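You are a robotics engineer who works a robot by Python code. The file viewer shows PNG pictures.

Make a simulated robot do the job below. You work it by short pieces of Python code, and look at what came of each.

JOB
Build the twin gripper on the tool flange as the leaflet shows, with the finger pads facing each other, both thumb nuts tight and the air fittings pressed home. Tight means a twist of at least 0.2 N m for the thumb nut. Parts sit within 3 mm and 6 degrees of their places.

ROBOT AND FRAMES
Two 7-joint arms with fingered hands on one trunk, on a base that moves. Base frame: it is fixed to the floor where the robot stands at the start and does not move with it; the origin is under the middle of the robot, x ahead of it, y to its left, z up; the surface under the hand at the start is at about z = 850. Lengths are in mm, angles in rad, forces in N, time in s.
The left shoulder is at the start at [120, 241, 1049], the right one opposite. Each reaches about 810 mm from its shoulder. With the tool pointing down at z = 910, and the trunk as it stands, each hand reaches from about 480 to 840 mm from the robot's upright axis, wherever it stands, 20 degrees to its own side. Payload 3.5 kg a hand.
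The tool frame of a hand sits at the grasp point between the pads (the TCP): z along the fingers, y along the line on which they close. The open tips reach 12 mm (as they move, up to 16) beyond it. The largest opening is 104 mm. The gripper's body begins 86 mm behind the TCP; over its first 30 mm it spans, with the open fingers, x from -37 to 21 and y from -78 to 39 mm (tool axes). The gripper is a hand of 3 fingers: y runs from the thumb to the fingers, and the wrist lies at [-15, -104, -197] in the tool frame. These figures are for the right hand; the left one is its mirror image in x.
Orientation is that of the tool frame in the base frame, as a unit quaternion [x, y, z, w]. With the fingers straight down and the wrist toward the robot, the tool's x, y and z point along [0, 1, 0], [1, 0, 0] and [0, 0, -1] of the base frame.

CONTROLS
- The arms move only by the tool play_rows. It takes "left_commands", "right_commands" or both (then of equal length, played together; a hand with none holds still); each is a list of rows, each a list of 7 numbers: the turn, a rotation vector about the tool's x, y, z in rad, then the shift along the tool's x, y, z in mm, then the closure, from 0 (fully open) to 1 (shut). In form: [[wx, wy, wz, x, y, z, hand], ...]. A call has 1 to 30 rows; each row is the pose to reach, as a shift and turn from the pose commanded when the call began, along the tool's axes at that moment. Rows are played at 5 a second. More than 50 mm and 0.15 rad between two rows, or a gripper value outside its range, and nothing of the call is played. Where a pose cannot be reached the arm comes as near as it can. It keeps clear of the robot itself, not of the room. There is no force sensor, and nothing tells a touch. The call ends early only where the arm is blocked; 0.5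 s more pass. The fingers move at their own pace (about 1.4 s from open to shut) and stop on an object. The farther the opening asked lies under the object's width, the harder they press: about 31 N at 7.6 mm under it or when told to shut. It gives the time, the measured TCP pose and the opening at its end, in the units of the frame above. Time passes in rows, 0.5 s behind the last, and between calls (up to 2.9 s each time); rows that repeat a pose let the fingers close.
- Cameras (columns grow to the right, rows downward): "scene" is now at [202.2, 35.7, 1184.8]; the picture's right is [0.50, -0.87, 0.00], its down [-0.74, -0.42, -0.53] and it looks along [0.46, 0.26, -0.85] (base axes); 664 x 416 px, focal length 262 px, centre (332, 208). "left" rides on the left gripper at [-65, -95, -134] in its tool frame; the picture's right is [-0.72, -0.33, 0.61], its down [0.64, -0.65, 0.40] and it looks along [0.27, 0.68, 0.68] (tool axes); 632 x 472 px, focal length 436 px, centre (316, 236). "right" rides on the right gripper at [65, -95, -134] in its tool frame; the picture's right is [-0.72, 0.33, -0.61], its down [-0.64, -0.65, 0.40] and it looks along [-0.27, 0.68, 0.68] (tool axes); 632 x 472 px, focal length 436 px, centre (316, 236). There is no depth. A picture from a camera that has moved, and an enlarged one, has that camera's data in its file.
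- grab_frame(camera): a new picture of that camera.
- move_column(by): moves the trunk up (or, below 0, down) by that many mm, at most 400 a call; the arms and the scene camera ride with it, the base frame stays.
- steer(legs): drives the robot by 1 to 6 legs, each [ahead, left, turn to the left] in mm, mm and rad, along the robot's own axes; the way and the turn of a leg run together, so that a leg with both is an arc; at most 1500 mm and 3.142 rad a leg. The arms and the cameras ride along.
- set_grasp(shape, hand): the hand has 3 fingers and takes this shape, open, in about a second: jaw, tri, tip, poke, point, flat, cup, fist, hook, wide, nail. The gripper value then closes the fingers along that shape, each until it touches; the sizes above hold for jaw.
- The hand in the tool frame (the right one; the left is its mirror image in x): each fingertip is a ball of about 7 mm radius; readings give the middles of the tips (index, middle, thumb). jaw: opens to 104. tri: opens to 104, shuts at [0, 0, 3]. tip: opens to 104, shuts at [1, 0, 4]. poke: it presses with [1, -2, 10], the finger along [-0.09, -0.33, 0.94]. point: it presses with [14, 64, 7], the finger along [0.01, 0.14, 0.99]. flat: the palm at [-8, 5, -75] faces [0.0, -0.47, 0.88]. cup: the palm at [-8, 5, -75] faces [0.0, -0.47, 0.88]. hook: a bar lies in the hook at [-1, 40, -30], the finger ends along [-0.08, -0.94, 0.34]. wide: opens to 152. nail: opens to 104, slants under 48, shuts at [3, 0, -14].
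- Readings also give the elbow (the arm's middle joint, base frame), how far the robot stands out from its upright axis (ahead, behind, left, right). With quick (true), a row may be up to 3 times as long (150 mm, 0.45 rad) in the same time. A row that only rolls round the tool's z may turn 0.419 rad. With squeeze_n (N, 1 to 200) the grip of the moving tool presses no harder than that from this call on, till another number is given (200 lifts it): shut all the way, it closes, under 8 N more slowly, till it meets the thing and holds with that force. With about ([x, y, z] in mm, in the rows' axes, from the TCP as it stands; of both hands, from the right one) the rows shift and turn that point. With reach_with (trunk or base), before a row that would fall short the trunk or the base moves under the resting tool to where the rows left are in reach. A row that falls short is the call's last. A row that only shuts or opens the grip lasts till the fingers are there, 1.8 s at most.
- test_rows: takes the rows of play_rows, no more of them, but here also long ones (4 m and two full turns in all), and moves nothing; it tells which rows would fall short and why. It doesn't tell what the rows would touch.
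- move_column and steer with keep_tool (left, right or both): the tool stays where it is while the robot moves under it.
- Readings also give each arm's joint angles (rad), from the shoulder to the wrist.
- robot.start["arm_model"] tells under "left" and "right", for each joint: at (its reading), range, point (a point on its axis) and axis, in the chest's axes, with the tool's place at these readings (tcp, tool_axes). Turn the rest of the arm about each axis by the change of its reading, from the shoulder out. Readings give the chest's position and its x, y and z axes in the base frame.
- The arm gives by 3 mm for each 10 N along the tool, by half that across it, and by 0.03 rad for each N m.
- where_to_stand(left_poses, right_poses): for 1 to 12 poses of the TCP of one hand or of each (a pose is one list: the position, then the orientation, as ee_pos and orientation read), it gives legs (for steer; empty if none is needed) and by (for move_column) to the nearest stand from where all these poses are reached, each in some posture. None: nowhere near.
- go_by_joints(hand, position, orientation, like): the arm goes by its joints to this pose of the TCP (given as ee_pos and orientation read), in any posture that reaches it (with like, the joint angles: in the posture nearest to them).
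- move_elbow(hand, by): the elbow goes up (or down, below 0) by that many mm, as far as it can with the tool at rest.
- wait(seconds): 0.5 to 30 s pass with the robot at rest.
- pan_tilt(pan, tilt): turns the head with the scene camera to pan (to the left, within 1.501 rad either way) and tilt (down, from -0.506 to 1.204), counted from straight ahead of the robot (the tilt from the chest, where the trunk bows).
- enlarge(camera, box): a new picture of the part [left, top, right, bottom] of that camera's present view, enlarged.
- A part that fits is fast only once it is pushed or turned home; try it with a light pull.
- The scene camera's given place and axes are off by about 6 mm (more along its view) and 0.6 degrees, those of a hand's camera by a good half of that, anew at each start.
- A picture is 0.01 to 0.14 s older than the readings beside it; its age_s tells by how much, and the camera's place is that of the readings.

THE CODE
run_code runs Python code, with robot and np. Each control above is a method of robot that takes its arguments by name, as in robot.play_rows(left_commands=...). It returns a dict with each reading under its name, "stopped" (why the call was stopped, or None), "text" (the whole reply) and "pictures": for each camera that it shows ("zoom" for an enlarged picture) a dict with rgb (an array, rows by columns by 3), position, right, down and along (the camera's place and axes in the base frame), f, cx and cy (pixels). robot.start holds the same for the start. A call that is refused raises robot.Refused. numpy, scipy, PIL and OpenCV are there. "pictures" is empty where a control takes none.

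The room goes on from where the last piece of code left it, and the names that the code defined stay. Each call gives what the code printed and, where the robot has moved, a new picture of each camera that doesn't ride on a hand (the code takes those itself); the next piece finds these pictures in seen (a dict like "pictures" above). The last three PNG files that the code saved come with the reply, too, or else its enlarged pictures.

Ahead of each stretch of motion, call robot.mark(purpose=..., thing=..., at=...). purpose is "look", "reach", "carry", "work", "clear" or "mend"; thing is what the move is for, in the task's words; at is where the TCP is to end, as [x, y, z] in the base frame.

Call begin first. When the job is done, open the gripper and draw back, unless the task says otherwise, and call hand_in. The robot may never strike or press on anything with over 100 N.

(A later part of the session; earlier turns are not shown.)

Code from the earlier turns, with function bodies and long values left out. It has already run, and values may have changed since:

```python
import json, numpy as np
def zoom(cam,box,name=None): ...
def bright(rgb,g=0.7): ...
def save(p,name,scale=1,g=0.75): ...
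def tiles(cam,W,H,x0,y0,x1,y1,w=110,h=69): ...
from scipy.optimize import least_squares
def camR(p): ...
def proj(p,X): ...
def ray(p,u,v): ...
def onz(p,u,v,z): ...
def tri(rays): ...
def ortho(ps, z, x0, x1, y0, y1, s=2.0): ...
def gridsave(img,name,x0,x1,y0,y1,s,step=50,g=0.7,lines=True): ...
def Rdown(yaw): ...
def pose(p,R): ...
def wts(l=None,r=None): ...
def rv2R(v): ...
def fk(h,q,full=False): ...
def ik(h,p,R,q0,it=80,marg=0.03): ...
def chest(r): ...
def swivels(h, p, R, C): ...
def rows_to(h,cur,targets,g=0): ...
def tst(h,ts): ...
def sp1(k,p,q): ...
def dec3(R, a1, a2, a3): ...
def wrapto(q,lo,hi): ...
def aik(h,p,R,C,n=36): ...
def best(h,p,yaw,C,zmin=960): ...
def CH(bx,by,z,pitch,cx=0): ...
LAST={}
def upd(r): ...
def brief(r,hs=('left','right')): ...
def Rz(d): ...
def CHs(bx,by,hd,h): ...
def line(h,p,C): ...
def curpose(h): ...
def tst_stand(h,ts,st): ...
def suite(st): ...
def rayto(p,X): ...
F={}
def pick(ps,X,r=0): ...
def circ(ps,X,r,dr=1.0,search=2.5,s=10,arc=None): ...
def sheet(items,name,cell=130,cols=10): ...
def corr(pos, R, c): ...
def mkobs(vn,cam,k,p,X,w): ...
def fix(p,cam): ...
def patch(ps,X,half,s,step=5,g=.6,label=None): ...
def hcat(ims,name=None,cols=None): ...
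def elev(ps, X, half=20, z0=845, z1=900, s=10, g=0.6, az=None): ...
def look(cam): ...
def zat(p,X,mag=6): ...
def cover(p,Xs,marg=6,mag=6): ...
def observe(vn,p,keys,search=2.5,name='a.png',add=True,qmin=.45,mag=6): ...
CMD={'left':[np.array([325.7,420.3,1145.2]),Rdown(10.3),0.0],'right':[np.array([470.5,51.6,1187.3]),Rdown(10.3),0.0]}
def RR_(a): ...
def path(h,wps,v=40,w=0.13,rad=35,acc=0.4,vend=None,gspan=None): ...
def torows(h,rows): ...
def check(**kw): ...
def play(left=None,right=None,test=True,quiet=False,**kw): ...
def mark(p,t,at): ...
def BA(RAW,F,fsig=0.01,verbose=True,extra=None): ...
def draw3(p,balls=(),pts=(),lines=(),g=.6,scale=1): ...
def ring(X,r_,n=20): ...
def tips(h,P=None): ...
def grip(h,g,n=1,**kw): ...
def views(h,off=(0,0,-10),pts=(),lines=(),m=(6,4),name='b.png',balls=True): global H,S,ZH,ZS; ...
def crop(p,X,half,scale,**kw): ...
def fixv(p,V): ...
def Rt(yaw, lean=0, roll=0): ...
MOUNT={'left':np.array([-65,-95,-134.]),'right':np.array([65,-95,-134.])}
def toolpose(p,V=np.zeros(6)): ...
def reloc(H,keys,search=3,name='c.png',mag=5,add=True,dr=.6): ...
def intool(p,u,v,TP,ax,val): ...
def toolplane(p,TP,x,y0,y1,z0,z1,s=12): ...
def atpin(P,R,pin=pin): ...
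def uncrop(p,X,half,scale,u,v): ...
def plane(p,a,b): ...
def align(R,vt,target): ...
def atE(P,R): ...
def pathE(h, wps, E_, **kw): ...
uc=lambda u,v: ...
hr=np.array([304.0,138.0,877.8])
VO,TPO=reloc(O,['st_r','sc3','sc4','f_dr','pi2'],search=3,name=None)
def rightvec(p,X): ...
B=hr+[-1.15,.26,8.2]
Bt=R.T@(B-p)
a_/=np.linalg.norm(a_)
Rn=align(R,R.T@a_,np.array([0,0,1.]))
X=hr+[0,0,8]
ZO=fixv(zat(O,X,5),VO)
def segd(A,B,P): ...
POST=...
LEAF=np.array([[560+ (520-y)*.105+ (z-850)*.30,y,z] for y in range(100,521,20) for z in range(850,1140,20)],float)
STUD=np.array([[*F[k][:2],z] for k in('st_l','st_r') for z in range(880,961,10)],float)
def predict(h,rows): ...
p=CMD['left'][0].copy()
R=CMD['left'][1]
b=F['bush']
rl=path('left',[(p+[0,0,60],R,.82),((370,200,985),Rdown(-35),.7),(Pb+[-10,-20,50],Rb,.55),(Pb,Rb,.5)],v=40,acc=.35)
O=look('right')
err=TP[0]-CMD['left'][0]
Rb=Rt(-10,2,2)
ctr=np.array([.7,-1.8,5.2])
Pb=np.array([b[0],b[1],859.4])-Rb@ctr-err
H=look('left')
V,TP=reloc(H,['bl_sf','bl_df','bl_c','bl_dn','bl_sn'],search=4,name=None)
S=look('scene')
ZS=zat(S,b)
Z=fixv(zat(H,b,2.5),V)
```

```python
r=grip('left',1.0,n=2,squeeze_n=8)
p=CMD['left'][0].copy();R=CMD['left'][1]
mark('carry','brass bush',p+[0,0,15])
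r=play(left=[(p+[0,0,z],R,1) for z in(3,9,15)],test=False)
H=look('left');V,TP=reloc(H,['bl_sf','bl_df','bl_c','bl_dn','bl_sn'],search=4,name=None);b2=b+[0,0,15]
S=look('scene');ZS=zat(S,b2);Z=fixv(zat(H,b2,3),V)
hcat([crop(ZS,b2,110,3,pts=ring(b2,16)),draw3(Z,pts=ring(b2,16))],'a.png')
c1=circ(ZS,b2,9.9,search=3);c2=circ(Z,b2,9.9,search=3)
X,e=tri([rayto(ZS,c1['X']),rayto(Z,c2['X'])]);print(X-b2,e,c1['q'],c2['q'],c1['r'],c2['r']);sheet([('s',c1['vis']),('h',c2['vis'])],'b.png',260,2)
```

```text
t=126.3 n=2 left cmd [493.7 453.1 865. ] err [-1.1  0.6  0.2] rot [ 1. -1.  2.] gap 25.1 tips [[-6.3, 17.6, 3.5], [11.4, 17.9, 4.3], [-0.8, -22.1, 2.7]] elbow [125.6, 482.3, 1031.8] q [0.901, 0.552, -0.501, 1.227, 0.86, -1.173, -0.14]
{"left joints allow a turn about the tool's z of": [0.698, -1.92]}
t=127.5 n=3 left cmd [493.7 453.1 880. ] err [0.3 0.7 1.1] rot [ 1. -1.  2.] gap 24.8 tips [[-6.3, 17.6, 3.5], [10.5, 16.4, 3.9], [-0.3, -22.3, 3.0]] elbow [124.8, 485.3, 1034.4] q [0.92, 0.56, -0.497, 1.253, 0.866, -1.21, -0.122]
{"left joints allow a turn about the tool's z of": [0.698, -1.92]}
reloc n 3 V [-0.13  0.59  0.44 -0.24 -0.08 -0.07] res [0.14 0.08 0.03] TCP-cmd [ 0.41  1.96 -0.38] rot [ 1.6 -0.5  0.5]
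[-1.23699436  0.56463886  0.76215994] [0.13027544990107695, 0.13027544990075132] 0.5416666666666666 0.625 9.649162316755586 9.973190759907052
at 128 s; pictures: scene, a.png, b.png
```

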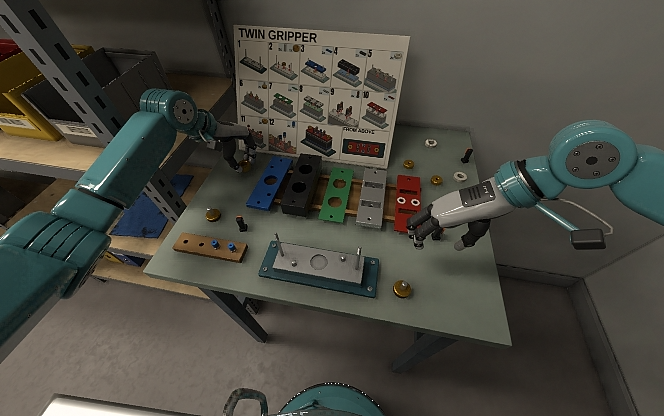

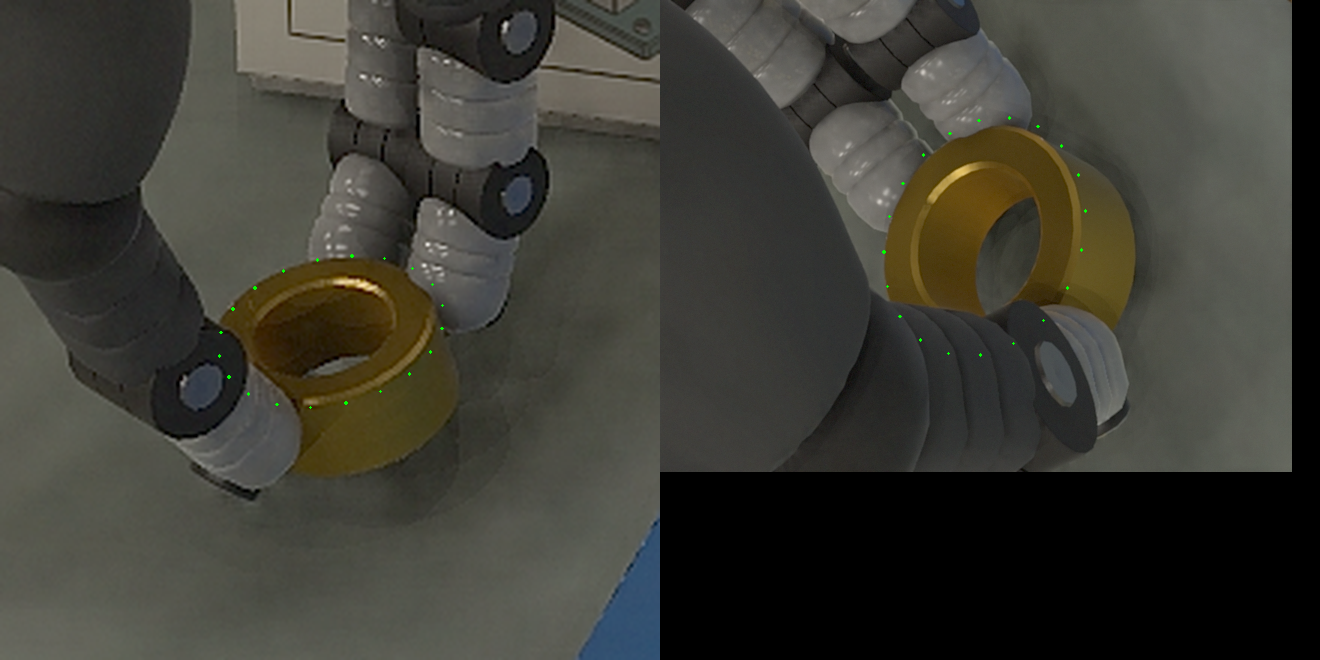

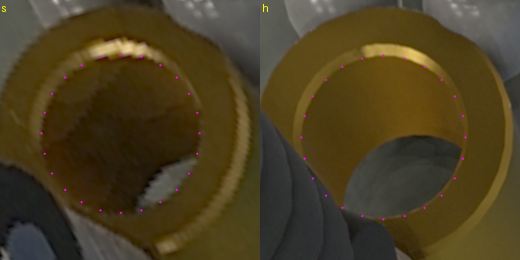

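```python
Bt=TP[1].T@(X-TP[0]);print(Bt)
fc=np.array([285.6,181.3,877.9]);Rq=Rz(-25)@CMD['left'][1]
rl=pathE('left',[(X+[-5,-10,75],CMD['left'][1]),((365,215,955),Rq),(fc+[0,0,50],Rq),(fc+[0,-.5,20],Rq)],Bt,v=36,acc=.3,vend=4,rad=40)
predict('left',rl);mark('carry','brass bush',rl[-1][0])
r=play(left=rl)
S=look('scene');H=look('left');O=look('right');X=fc+[0,0,12]
V,TP=reloc(H,['st_r','sc3','sc4','sc2','pi2','rd_pl','rd_pr'],search=3,name='c.png')
ZS=zat(S,X);ZO=fixv(zat(O,X,4),VO);Z=fixv(zat(H,X,2.5),V)
hcat([elev(ps,fc,24,850,925,9) for ps in(ZS,ZO,Z)],'a.png')
print(rightvec(ZS,fc),rightvec(ZO,fc),rightvec(Z,fc),TP[0]+TP[1]@Bt-fc)
```

```text
[ 0.17422691 -3.1306697   2.10043196]
min clear post/leaflet/stud, elbow z [ 26.  87.  28. 968.] end q [ 0.62  0.49 -0.8   2.29  0.63 -1.55  0.36] elbow [ 74. 451. 968.]
t=131.6 n=18 left cmd [288.2 178.9 899.9] err [-0.4  0.6  0.6] rot [-4.  1. -1.] gap 24.7 tips [[-6.3, 17.6, 3.5], [10.5, 16.4, 3.9], [-0.3, -22.3, 3.0]] elbow [71.9, 453.0, 965.6] q [0.618, 0.496, -0.801, 2.29, 0.639, -1.548, 0.361]
{"left joints allow a turn about the tool's z of": [3.84, -0.698]}
reloc n 4 V [-1.08 -0.08  1.33 -2.31  2.66  0.69] res [1.59 0.18 0.12 0.17] TCP-cmd [ 0.3   0.83 -0.41] rot [-4.1  4.8  0.4]
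[ 0.41004443 -0.91206555] [0.99818389 0.06024057] [-0.02402534 -0.99971135] [ 0.29318851  0.32498691 19.5936418 ]
at 132 s; pictures: scene, c.png, a.png
```

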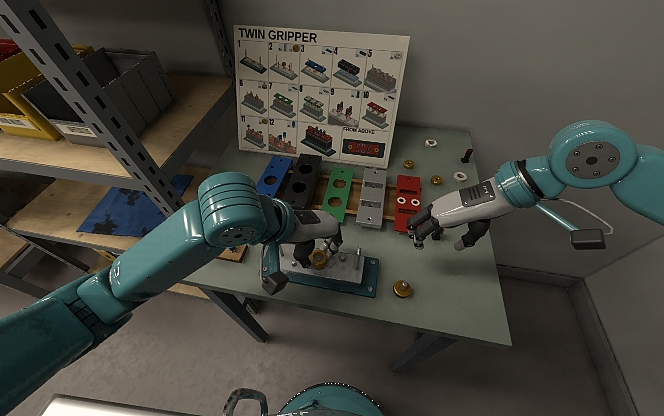

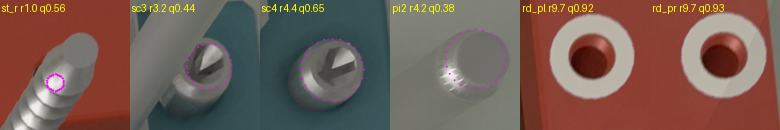

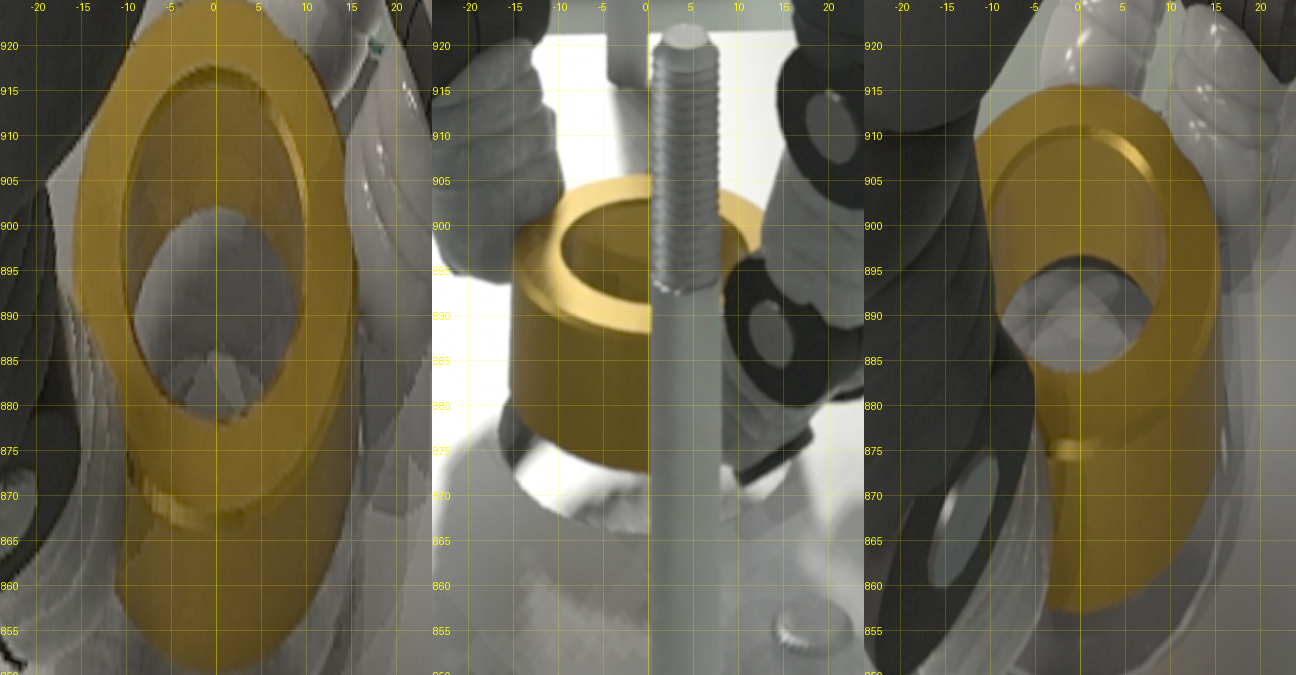

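```python
p=CMD['left'][0]+[-.8,-.45,0]
mark('carry','brass bush',p+[0,0,-7.5])
r=play(left=path('left',[(p+[0,0,-2],None),(p+[0,0,-7.5],None)],v=3,rad=1))
S=look('scene');O=look('right');X=fc+[0,0,8]
ZS=zat(S,X);ZO=fixv(zat(O,X,4),VO)
hcat([elev(ps,fc,24,845,915,9) for ps in(ZS,ZO)],'a.png')
```

```text
t=132.8 n=5 left cmd [287.4 178.4 892.4] err [-0.8  1.6  0.1] rot [-2.  2.  1.] gap 24.5 tips [[-6.3, 17.6, 3.5], [10.5, 16.4, 3.9], [-0.3, -22.3, 3.0]] elbow [68.8, 451.7, 962.4] q [0.602, 0.501, -0.808, 2.281, 0.623, -1.525, 0.354]
{"left joints allow a turn about the tool's z of": [3.84, -0.698]}
at 133 s; pictures: scene, a.png
```

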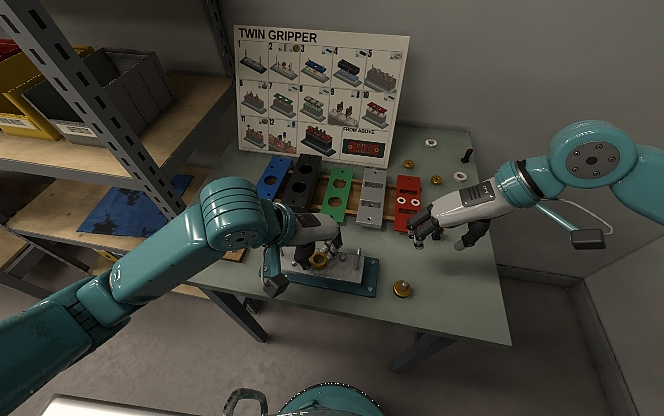

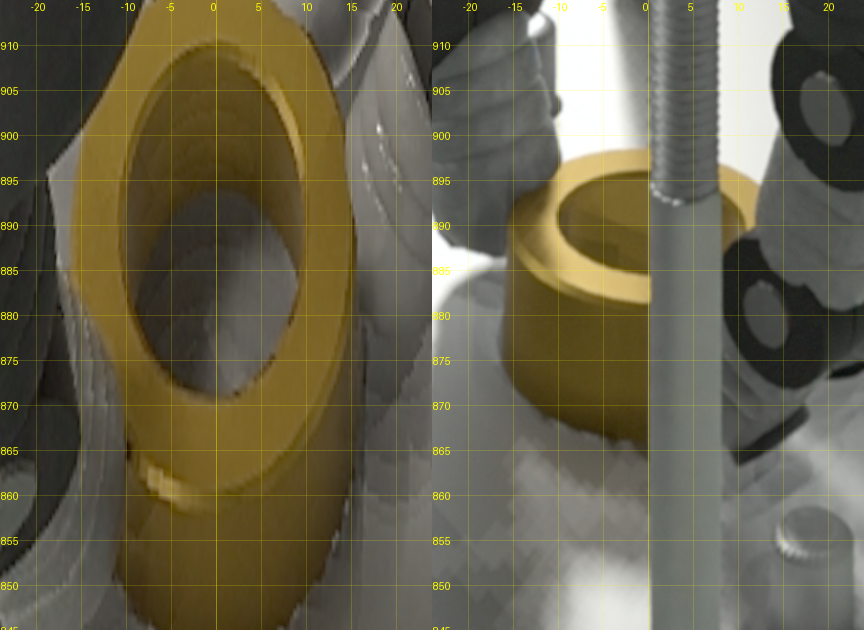

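```python
mark('clear','brass bush',CMD['left'][0])
r=grip('left',.56)
S=look('scene');O=look('right');ZS=zat(S,X);ZO=fixv(zat(O,X,4),VO)
hcat([elev(ps,fc,24,845,915,9) for ps in(ZS,ZO)],'a.png')
bc=(F['bl_sf']+F['bl_sn'])/2;print(bc,np.degrees(np.arctan2(*(F['bl_sf']-F['bl_sn'])[1::-1])))
p=CMD['left'][0].copy();R=CMD['left'][1]
base=[(p+[0,0,70],R),((400,260,990),-60),((463,368,950),-87),((463,368,872),-87),((463,368,940),-87),((430,300,1000),-87)]
for nm,mid_,end in(('yaw+6',-40,5.8),('yaw-174',-130,-174.2)):
    wl=base+[((350,220,1000),mid_),((286,181,990),end),((286,181,890),end)]
    print(nm,robot.test_rows(left_commands=torows('left',[(np.array(w[0],float),RR_(w[1]),.4) for w in wl]))['text'].split('\n')[0])
    predict('left',path('left',wl[:4]));predict('left',path('left',wl[:-1]));predict('left',path('left',wl))
```

```text
t=134.3 n=1 left cmd [287.4 178.4 892.4] err [-1.   1.3 -0.2] rot [-2.  2.  1.] gap 47.6 tips [[-6.3, 30.1, 4.5], [11.1, 33.5, 4.4], [0.2, -30.5, 3.8]] elbow [68.8, 451.7, 962.4] q [0.6, 0.501, -0.808, 2.281, 0.623, -1.525, 0.356]
{"left joints allow a turn about the tool's z of": [3.84, -0.698]}
[463.45524061 368.08713449 870.82884882] 3.218768237947906
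yaw+6 every row is in reach
min clear post/leaflet/stud, elbow z [ 55.  94.  34. 970.] end q [ 1.2   0.36 -0.69  0.7   1.41 -1.6  -1.56] elbow [ 195.  436. 1083.]
min clear post/leaflet/stud, elbow z [ 55.  98.  34. 970.] end q [ 1.28  0.43 -1.27  2.43  0.7  -2.01  1.55] elbow [ 193.  449. 1094.]
min clear post/leaflet/stud, elbow z [ 55.  99.  34. 970.] end q [ 0.99  0.49 -1.39  2.33  0.32 -1.83  1.44] elbow [ 143.  456. 1024.]
yaw-174 every row is in reach
min clear post/leaflet/stud, elbow z [ 55.  94.  34. 970.] end q [ 1.2   0.36 -0.69  0.7   1.41 -1.6  -1.56] elbow [ 195.  436. 1083.]
min clear post/leaflet/stud, elbow z [ 55.  99.  34. 970.] end q [ 1.44  0.24 -1.26  1.53  1.95 -2.01 -1.78] elbow [ 230.  398. 1132.]
min clear post/leaflet/stud, elbow z [ 56.  98.  34. 970.] end q [ 1.26  0.23 -1.34  1.45  1.73 -1.92 -1.94] elbow [ 214.  393. 1081.]
at 134 s; pictures: scene, a.png
```

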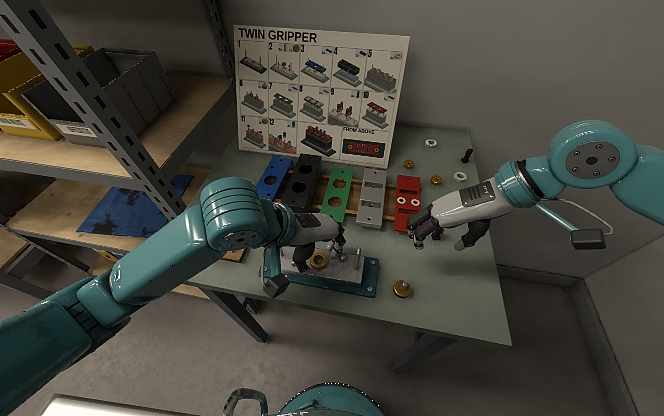

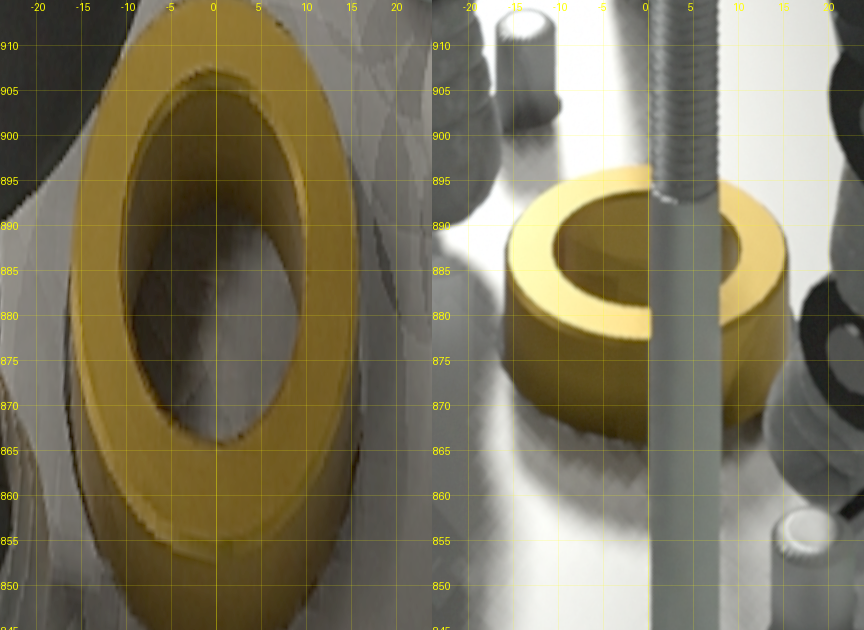

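```python
Rb=Rdown(3.2-90);ctr=np.array([.7,-2.2,5.])
Pb=np.array([bc[0],bc[1],866.5])-Rb@ctr-[.2,1.3,-.7];print(Pb)
p=CMD['left'][0].copy();R=CMD['left'][1]
rl=path('left',[(p+[0,0,70],R,.56),((400,270,985),-65,.45),(Pb+[0,0,85],Rb,.39),(Pb+[0,0,42],Rb,.39)],v=40,acc=.35)
predict('left',rl);mark('reach','blue plate',Pb)
r=play(left=rl)
H=look('left');V,TP=reloc(H,['bl_dn','bl_sn','bk_sn','bk_bn','gr_sn','gr_bn','rd_sn'],search=3)
S=look('scene');X=CMD['left'][0]+[0,0,10];ZS=zat(S,X,4)
tp=tips('left',TP)
hcat([toolplane(ZS,TP,-7,-70,70,-70,50,7)],'a.png');save(H,'b.png',1.5)
```

```text
[462.67913939 364.55148976 872.2       ]
min clear post/leaflet/stud, elbow z [ 56. 106.  32. 969.] end q [ 1.23  0.39 -0.68  0.83  1.42 -1.66 -1.45] elbow [ 193.  447. 1092.]
t=137.5 n=13 left cmd [462.7 364.6 914.2] err [ 0.4 -0.1  0.5] rot [0. 0. 2.] gap 64.0 tips [[-6.9, 38.4, 3.6], [11.0, 39.8, 4.3], [-0.9, -39.5, 3.4]] elbow [192.2, 443.7, 1090.5] q [1.222, 0.382, -0.649, 0.822, 1.4, -1.67, -1.449]
{"left joints allow a turn about the tool's z of": [0.175, -3.84]}
reloc n 6 V [-0.88 -0.71  0.5  -0.69  0.01 -0.09] res [0.04 0.02 0.26 0.08 0.1  0.25] TCP-cmd [ 0.08 -2.29 -0.71] rot [-1.2 -1.3  0.1]
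at 137 s; pictures: scene, c.png, a.png, b.png
```

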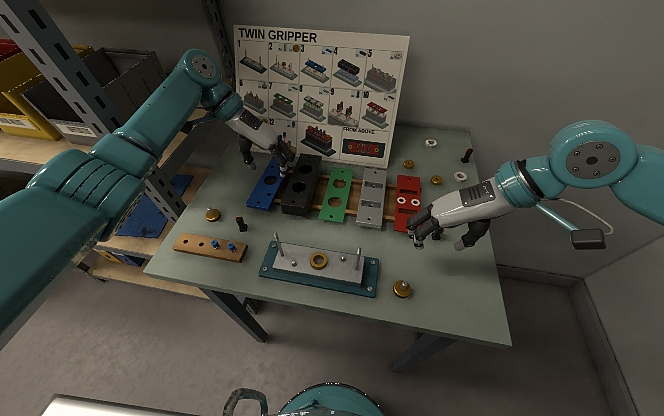

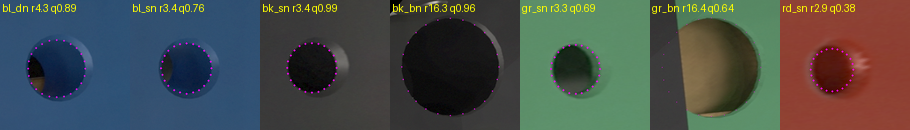

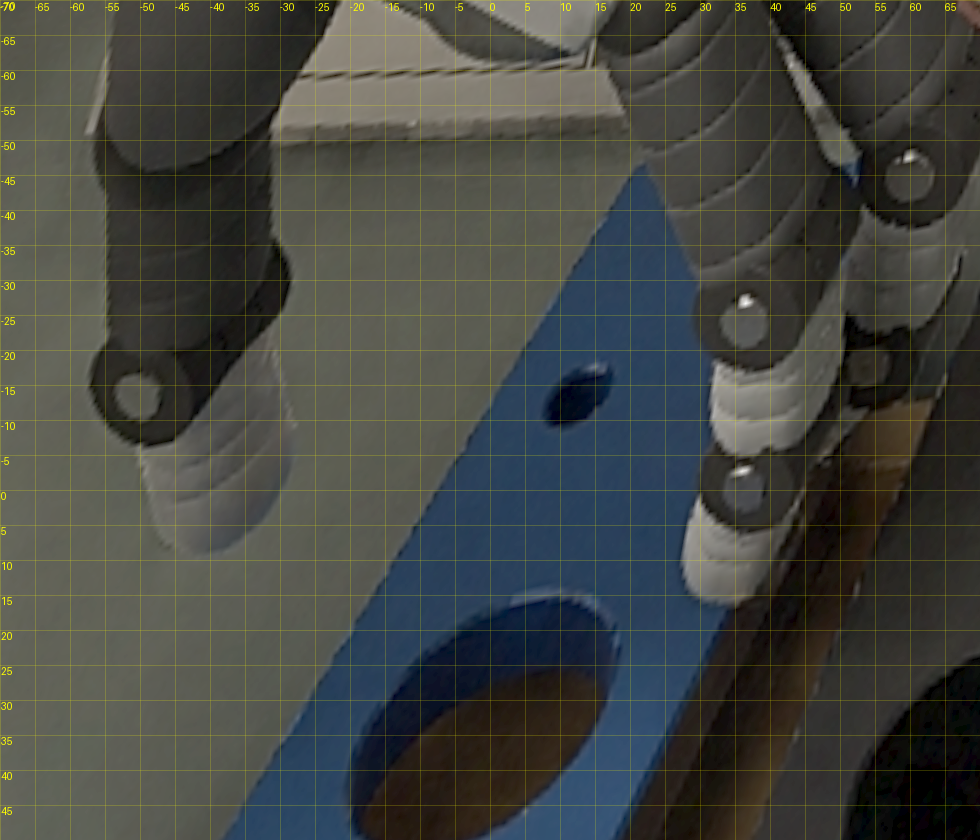

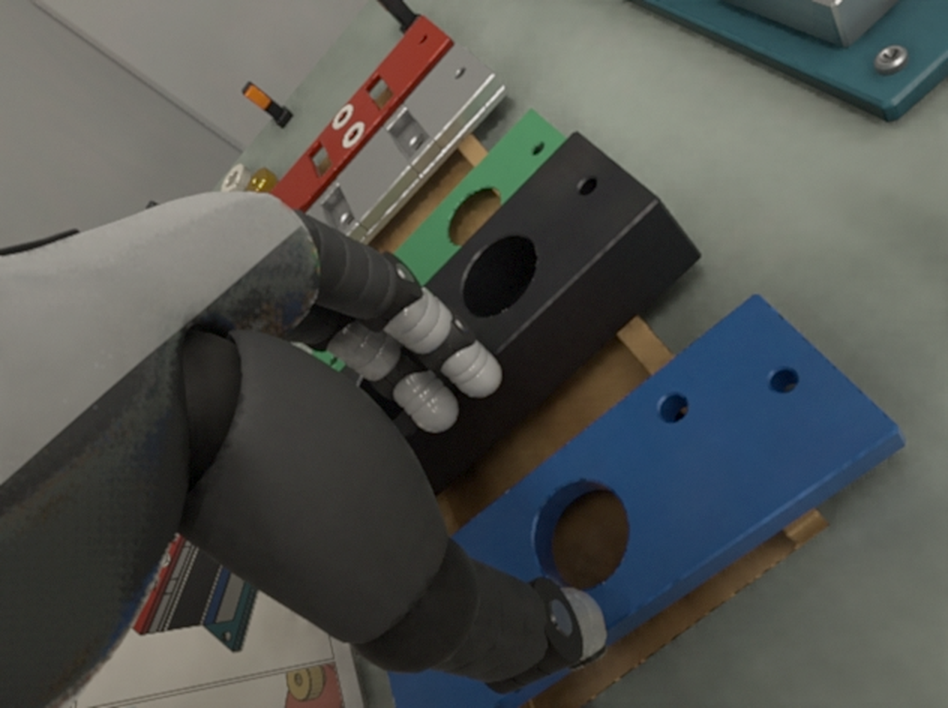

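```python
Pb=Pb+[0,2.3,0]
mark('reach','blue plate',Pb)
r=play(left=path('left',[(Pb+[0,0,30],Rb,.39),(Pb,Rb,.39)],v=14,rad=5,vend=3))
H=look('left');V,TP=reloc(H,['bl_dn','bl_sn','bk_sn','bk_bn','bl_c'],search=3,name=None)
S=look('scene');X=CMD['left'][0]+[0,0,5];ZS=zat(S,X,6)
hcat([crop(ZS,X,170,2),draw3(zat(H,X,1.8))],'a.png')
```

```text
t=139.1 n=6 left cmd [462.7 366.9 872.2] err [-1.1  1.3  0.6] rot [-6. -2.  2.] gap 64.0 tips [[-6.9, 38.4, 3.6], [11.0, 39.8, 4.3], [-0.9, -39.5, 3.4]] elbow [192.6, 435.5, 1079.4] q [1.187, 0.354, -0.653, 0.717, 1.379, -1.607, -1.553]
{"left joints allow a turn about the tool's z of": [0.175, -3.665]}
reloc n 3 V [ 0.91 -1.38  0.76  0.2   0.13 -0.04] res [0.02 0.05 0.05] TCP-cmd [-1.21 -0.05 -0.06] rot [-6.4 -1.   1.1]
at 139 s; pictures: scene, a.png
```

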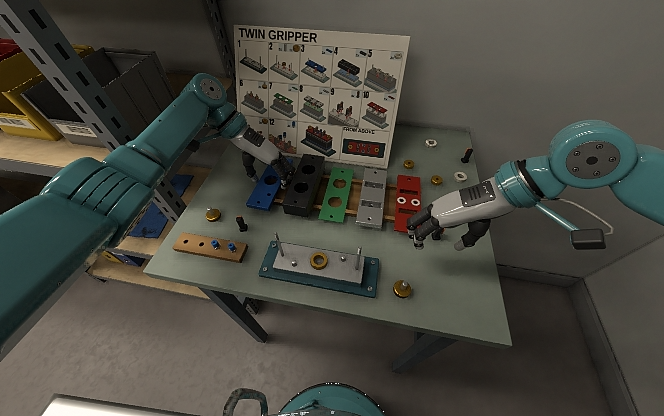

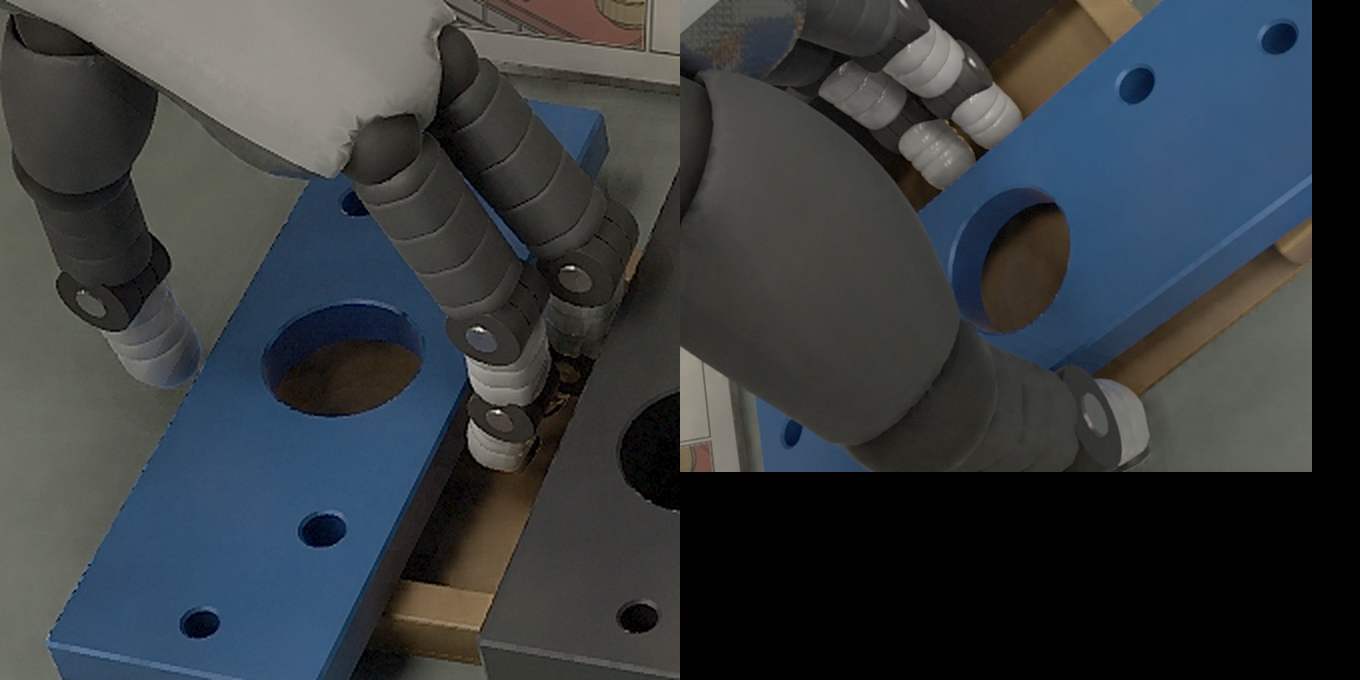

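```python
p=CMD['left'][0]+[1.0,-1.5,0];R=CMD['left'][1]
r=play(left=[(p,R,.39),(p,R,1),(p,R,1),(p,R,1),(p,R,1)],test=False,squeeze_n=25)
mark('carry','blue plate',p+[0,0,14])
r=play(left=[(p+[0,0,z],R,1) for z in(3,8,14)],test=False)
H=look('left');V,TP=reloc(H,['bk_sn','bk_bn','gr_sn','sc1'],search=3,name=None)
S=look('scene')
def holes(views,pts,r_,search=3,name='c.png',dr=.5):
    out={};items=[]
    for k,X in pts.items():
        rays=[]
        for nm,(p,V,mag) in views.items():
            if pick(p,X,3) is None: continue
            z=zat(p,X,mag);z=z if V is None else fixv(z,V)
            c=circ(z,X,r_[k] if isinstance(r_,dict) else r_,dr=dr,search=search)
            if c is None: continue
            items.append((f"{k} {nm} r{c['r']:.1f} q{c['q']:.2f}\n{(c['X']-X)[:2].round(2)}",c['vis']))
            if c['q']>.5: rays.append((nm,z,c['X'],c['q']))
        out[k]=rays
    if name and items: sheet(items,name,cols=min(10,len(items)),cell=140)
    return out
def fitplate(obs,loc,P0,R0,sig=(3,3,1.5,.02,.02,.05)):
    def pose_(x): return P0+x[:3],rv2R(x[3:])@R0
    def res(x):
        P,R=pose_(x);r=[]
        for k,rs in obs.items():
            for nm,z,X,q in rs:
                o,d=rayto(z,X);r+=list(np.cross(P+R@loc[k]-o,d)/.15)
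        return np.r_[r,x/np.array(sig)]
    o=least_squares(res,np.zeros(6),loss='soft_l1',f_scale=2);sd=np.sqrt(np.diag(np.linalg.pinv(o.jac.T@o.jac)))
    print('fit d',o.x[:3].round(2),'deg',np.degrees(o.x[3:]).round(2),'sd',sd[:3].round(2),np.degrees(sd[3:]).round(2),'maxres',(np.abs(o.fun[:-6]).max()*.15).round(2))
    return pose_(o.x)
BL={'sf':np.array([73,0,0.]),'sn':np.array([-73,0,0.]),'df':np.array([45,14,0.]),'dn':np.array([-45,-14,0.]),'c':np.zeros(3)};BLr=dict(sf=3.4,sn=3.4,df=4.3,dn=4.3,c=16.3)
P0=bc+[0,0,14.3];R0_=Rz(3.2)
obs=holes({'S':(S,None,6),'H':(H,V,4)},{k:P0+R0_@v for k,v in BL.items()},BLr,search=4)
PP,PR=fitplate(obs,BL,P0,R0_)
```

```text
t=140.6 n=5 left cmd [463.7 365.4 872.2] err [-1.4  0.5  0.3] rot [-0.  2.  2.] gap 45.5 tips [[-5.7, 30.3, 4.2], [10.6, 29.3, 3.4], [0.8, -35.2, 2.5]] elbow [193.8, 435.7, 1080.4] q [1.192, 0.347, -0.656, 0.709, 1.375, -1.604, -1.553]
{"left joints allow a turn about the tool's z of": [0.175, -3.665]}
t=141.5 n=3 left cmd [463.7 365.4 886.2] err [-0.7 -0.5 -1.3] rot [-0.  2.  2.] gap 45.1 tips [[-5.7, 30.3, 4.2], [10.6, 29.3, 3.4], [0.8, -35.2, 2.5]] elbow [195.8, 441.8, 1082.5] q [1.199, 0.36, -0.649, 0.752, 1.379, -1.628, -1.517]
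{"left joints allow a turn about the tool's z of": [0.175, -3.665]}
reloc n 2 V [ 1.56  0.81 -0.76 -0.13  0.32 -0.19] res [0.41 0.58] TCP-cmd [-0.86  2.19 -2.31] rot [-0.1  0.6  1.1]
fit d [ 0.91  1.38 -2.58] deg [ 0.99 -0.34 -0.08] sd [0.18 0.11 0.17] [0.76 0.23 0.11] maxres 1.33
at 142 s; pictures: scene, c.png
```

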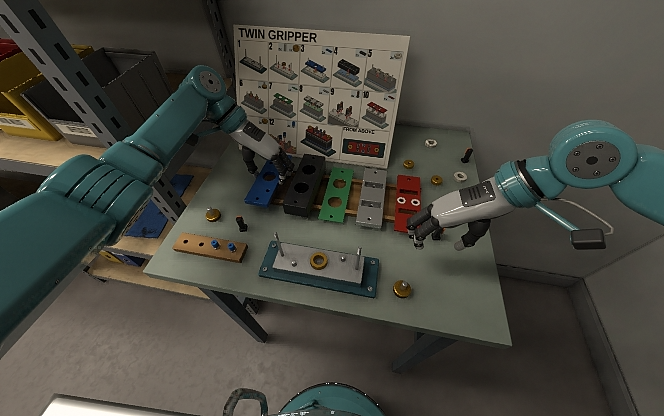

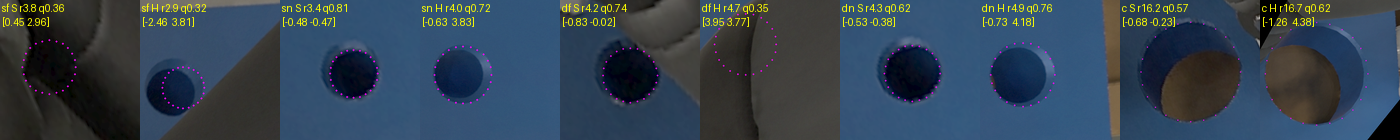

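```python
SL_,SR_=F['st_l'].copy(),F['st_r'].copy();FC=(SL_+SR_)/2;FA=np.degrees(np.arctan2(*(SR_-SL_)[1::-1]));print(FC,FA)
p=CMD['left'][0].copy();R=CMD['left'][1]
Pt=R.T@(bc+[0,0,13.8]+[-.2,0,0]-p);print(Pt)
Rq=Rz(FA-3.2)@R
rl=pathE('left',[(bc+[0,0,75],R),((420,300,990),Rz(-25)@R),((300,190,992),Rz(-80)@R),((FC[0],FC[1],988),Rq),((FC[0],FC[1],977.5),Rq)],Pt,v=32,w=.12,acc=.25,vend=4,rad=40)
predict('left',rl);mark('carry','blue plate',rl[-1][0])
r=play(left=rl)
S=look('scene');H=look('left');O=look('right')
VO,TPO=reloc(O,['sc3','sc4','pi2'],search=3,name=None)
P0=np.array([FC[0],FC[1],977.5]);R0_=Rz(FA)
obs=holes({'S':(S,None,6),'O':(O,VO,5)},{k:P0+R0_@v for k,v in BL.items()},BLr,search=4)
PP,PR=fitplate(obs,BL,P0,R0_)
save(O,'a.png',1.5);save(H,'b.png',1.5)
```

```text
[285.68230264 181.45367914 958.83093076] -84.19736961703664
[-0.27053001 -2.75504189  1.57115118]
min clear post/leaflet/stud, elbow z [  57.   99.  100. 1085.] end q [ 1.41  0.24 -1.26  1.55  1.92 -2.   -1.78] elbow [ 228.  400. 1124.]
t=146.0 n=20 left cmd [283.  180.9 979.1] err [-2.2  0.4  0.4] rot [1. 4. 3.] gap 44.6 tips [[-5.7, 30.3, 4.2], [10.6, 29.3, 3.4], [0.3, -34.9, 4.2]] elbow [232.0, 412.2, 1173.3] q [1.607, 0.278, -1.525, 1.545, 2.096, -1.812, -1.869]
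{"left joints allow a turn about the tool's z of": [1.396, -4.363]}
reloc n 3 V [-0.08 -0.33  0.1   0.53 -0.22 -0.28] res [0.19 0.12 0.31] TCP-cmd [-1.31  0.71 -0.77] rot [1.2 2.3 2.2]
fit d [-2.18 -2.3   0.45] deg [ 0.76  0.1  -0.16] sd [0.09 0.09 0.13] [0.13 0.58 0.09] maxres 0.5
at 146 s; pictures: scene, c.png, a.png, b.png
```

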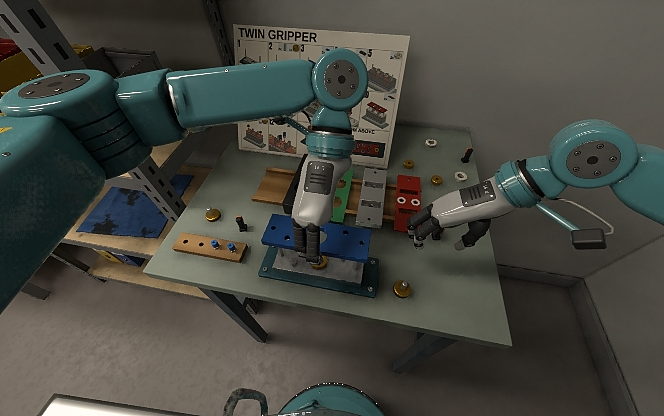

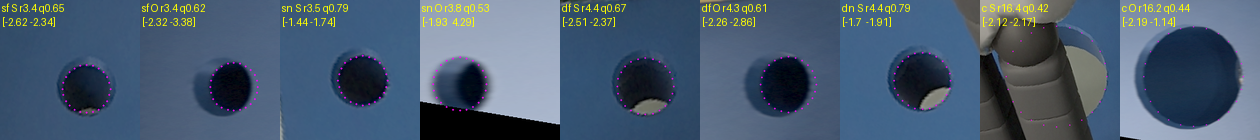

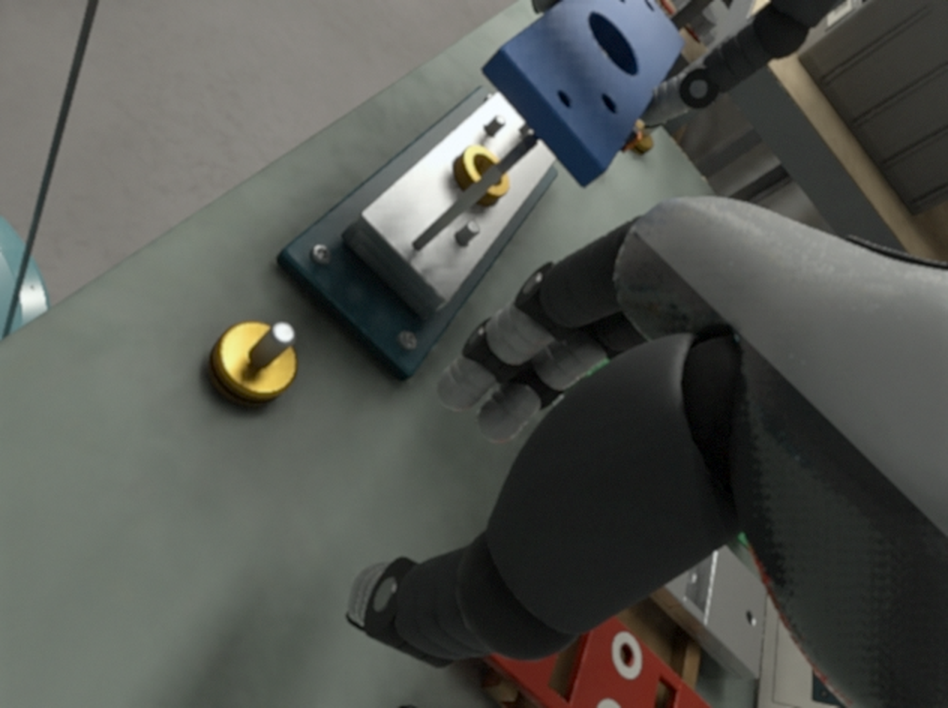

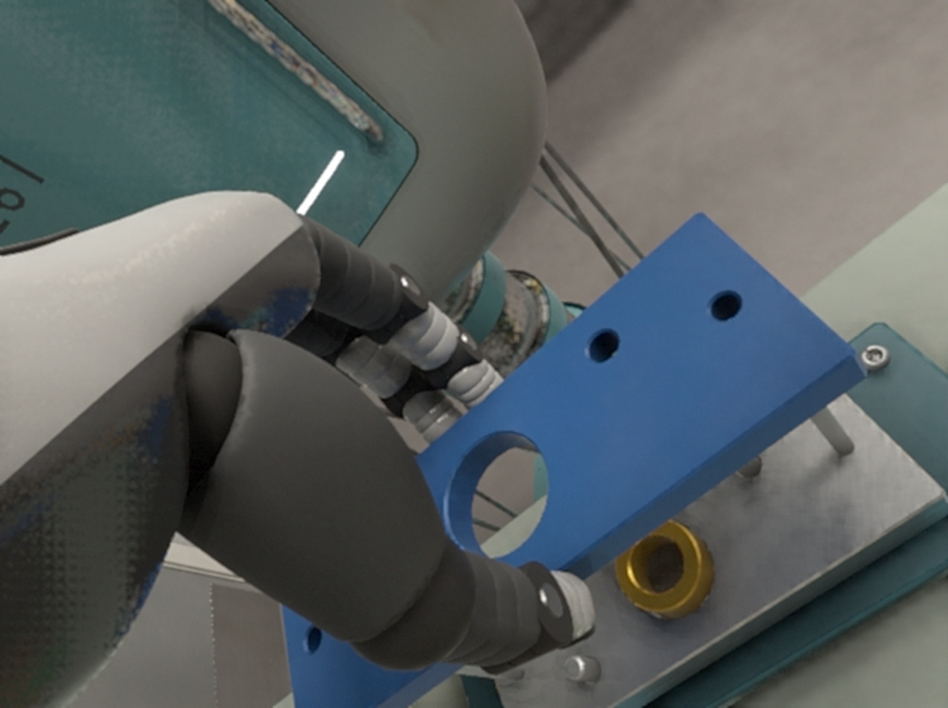

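```python
def retarget(h,PP,PR,Ptgt,Rtgt):
    # returns the point in the tool frame and the tool rotation that brings the held part from (PP,PR) to (Ptgt,Rtgt)
    p,R,_=CMD[h];return R.T@(PP-p),Rtgt@PR.T@R
PRs=rv2R(np.radians([.76,.05,-.16]))@R0_
Pt,Rn=retarget('left',PP,PRs,P0,R0_)
rl=pathE('left',[((FC[0],FC[1],972.3),Rn)],Pt,v=4,w=.02)
mark('carry','blue plate',rl[-1][0]);r=play(left=rl)
S=look('scene');O=look('right');P0=np.array([FC[0],FC[1],972.3])
obs=holes({'S':(S,None,6),'O':(O,VO,5)},{k:P0+R0_@v for k,v in BL.items() if k!='c'},BLr,search=3)
PP,PR=fitplate(obs,BL,P0,R0_)
```

```text
t=147.2 n=4 left cmd [285.1 183.2 973.4] err [ 0.8  0.3 -0.2] rot [-4. -3. -1.] gap 44.6 tips [[-5.7, 30.3, 4.2], [10.6, 29.3, 3.4], [0.3, -34.9, 4.2]] elbow [231.4, 412.8, 1169.8] q [1.592, 0.288, -1.525, 1.539, 2.08, -1.805, -1.897]
{"left joints allow a turn about the tool's z of": [1.396, -4.363]}
fit d [ 1.08  0.43 -1.1 ] deg [-0.38  0.45 -0.12] sd [0.08 0.09 0.12] [0.15 0.49 0.08] maxres 0.29
at 147 s; pictures: scene, c.png
```

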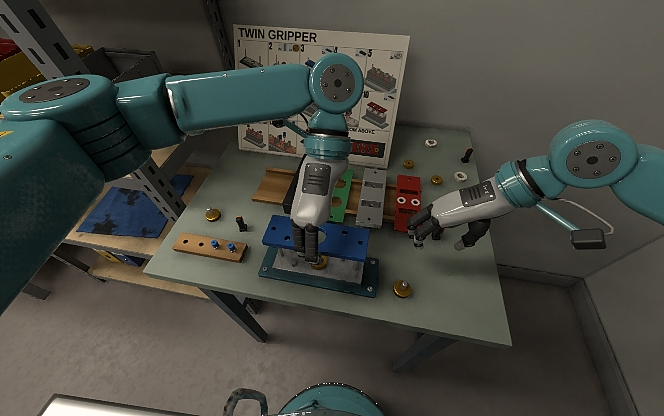

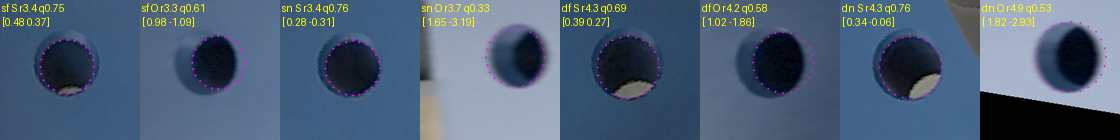

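```python
p=CMD['left'][0]+[-.9,-.35,0];R=rv2R(np.radians([.25,0,.08]))@CMD['left'][1]
mark('carry','blue plate',p+[0,0,-16])
r=play(left=[(p+[0,0,-z],R,1) for z in(0,1.5,3.5,6,10,14,16)],test=False)
S=look('scene');O=look('right');P0=np.array([FC[0],FC[1],955.5])
ZS=zat(S,P0,5);draw3(ZS,scale=2).save('a.png')
obs=holes({'S':(S,None,6),'O':(O,VO,5)},{k:P0+R0_@v for k,v in BL.items() if k in('df','dn','c')},BLr,search=3)
PP,PR=fitplate(obs,BL,P0,R0_)
```

```text
t=149.0 n=7 left cmd [284.2 182.9 957.4] err [-0.4 -0.2 -0.9] rot [ 3.  3. -2.] gap 44.6 tips [[-5.7, 30.3, 4.2], [10.6, 29.3, 3.4], [0.3, -34.9, 4.2]] elbow [232.2, 413.9, 1160.4] q [1.564, 0.284, -1.539, 1.532, 2.049, -1.792, -1.906]
{"left joints allow a turn about the tool's z of": [1.396, -4.363]}
fit d [-0.3   0.35 -0.27] deg [ 0.5   0.21 -0.01] sd [0.08 0.12 0.12] [0.48 1.07 0.13] maxres 0.27
at 149 s; pictures: scene, a.png, c.png
```

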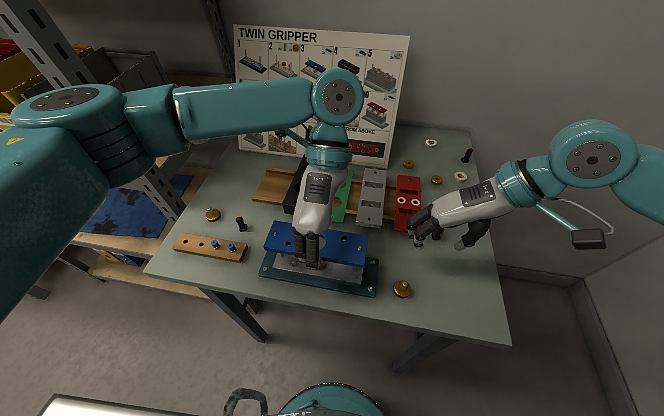

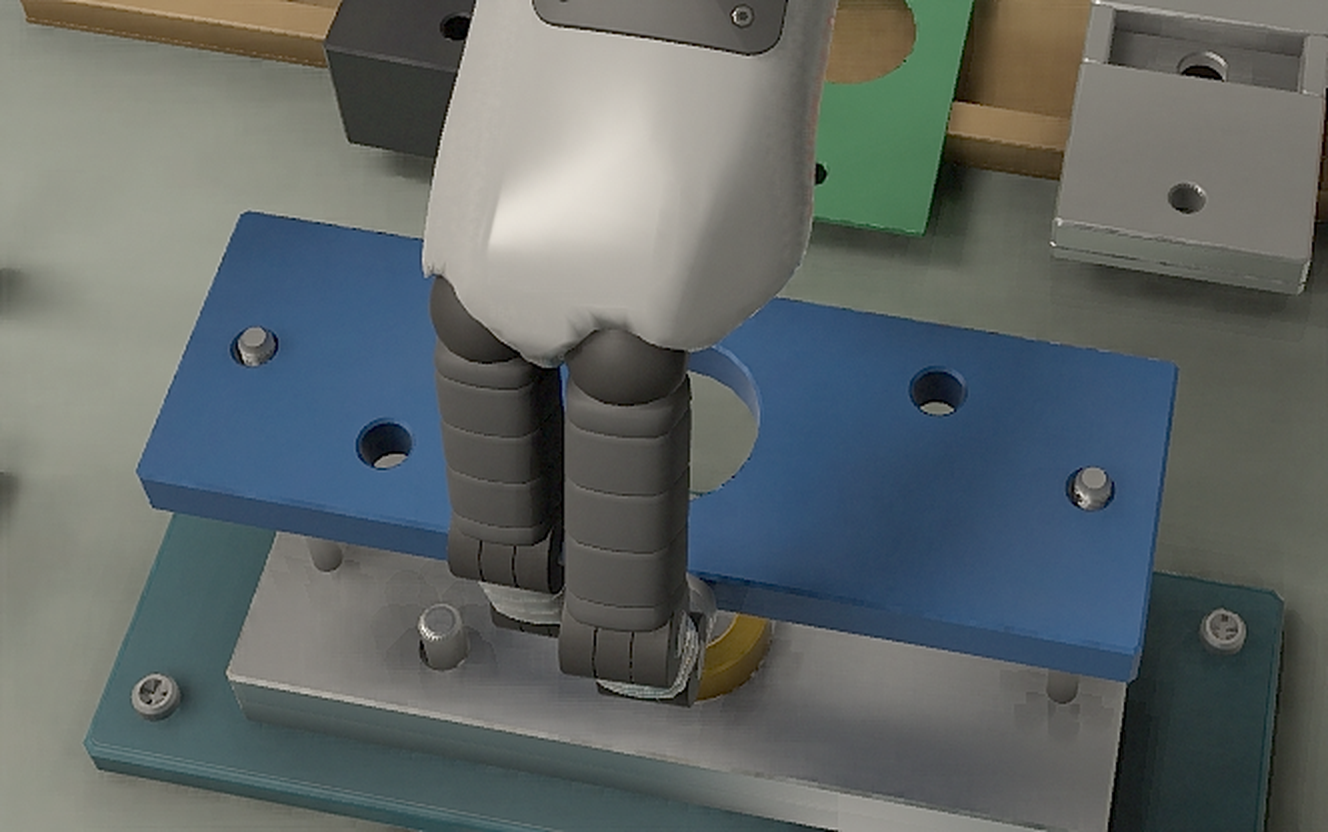

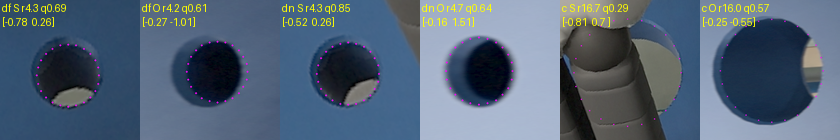

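```python
p=CMD['left'][0]+[.15,-.15,0];R=CMD['left'][1]
mark('carry','blue plate',p+[0,0,-66.3])
r=play(left=[(p+[0,0,-z],R,1) for z in(4,11,20,29,38,46,51,54,56.5,59,62,64.5,66.3)])
S=look('scene');O=look('right');P0=np.array([FC[0],FC[1],889.3])
ZS=zat(S,P0,5);draw3(ZS,scale=2).save('a.png')
draw3(fixv(zat(O,P0+[0,-50,0],2.5),VO),scale=1.5).save('b.png')
obs=holes({'S':(S,None,6),'O':(O,VO,5)},{k:P0+R0_@v for k,v in BL.items() if k in('df','dn','c')},BLr,search=2)
PP,PR=fitplate(obs,BL,P0,R0_)
```

```text
t=151.9 n=13 left cmd [284.4 182.7 891.1] err [ 0.4  0.3 -0.4] rot [ 3.  3. -2.] gap 44.7 tips [[-6.1, 29.6, 3.6], [10.6, 29.3, 3.4], [0.3, -34.9, 4.2]] elbow [228.8, 405.0, 1126.9] q [1.464, 0.264, -1.611, 1.468, 1.944, -1.714, -1.991]
{"left joints allow a turn about the tool's z of": [1.396, -4.363]}
fit d [ 0.33 -0.01  0.34] deg [-0.02 -0.01  0.17] sd [0.09 0.2  0.22] [0.49 1.06 0.14] maxres 0.4
at 152 s; pictures: scene, a.png, b.png, c.png
```

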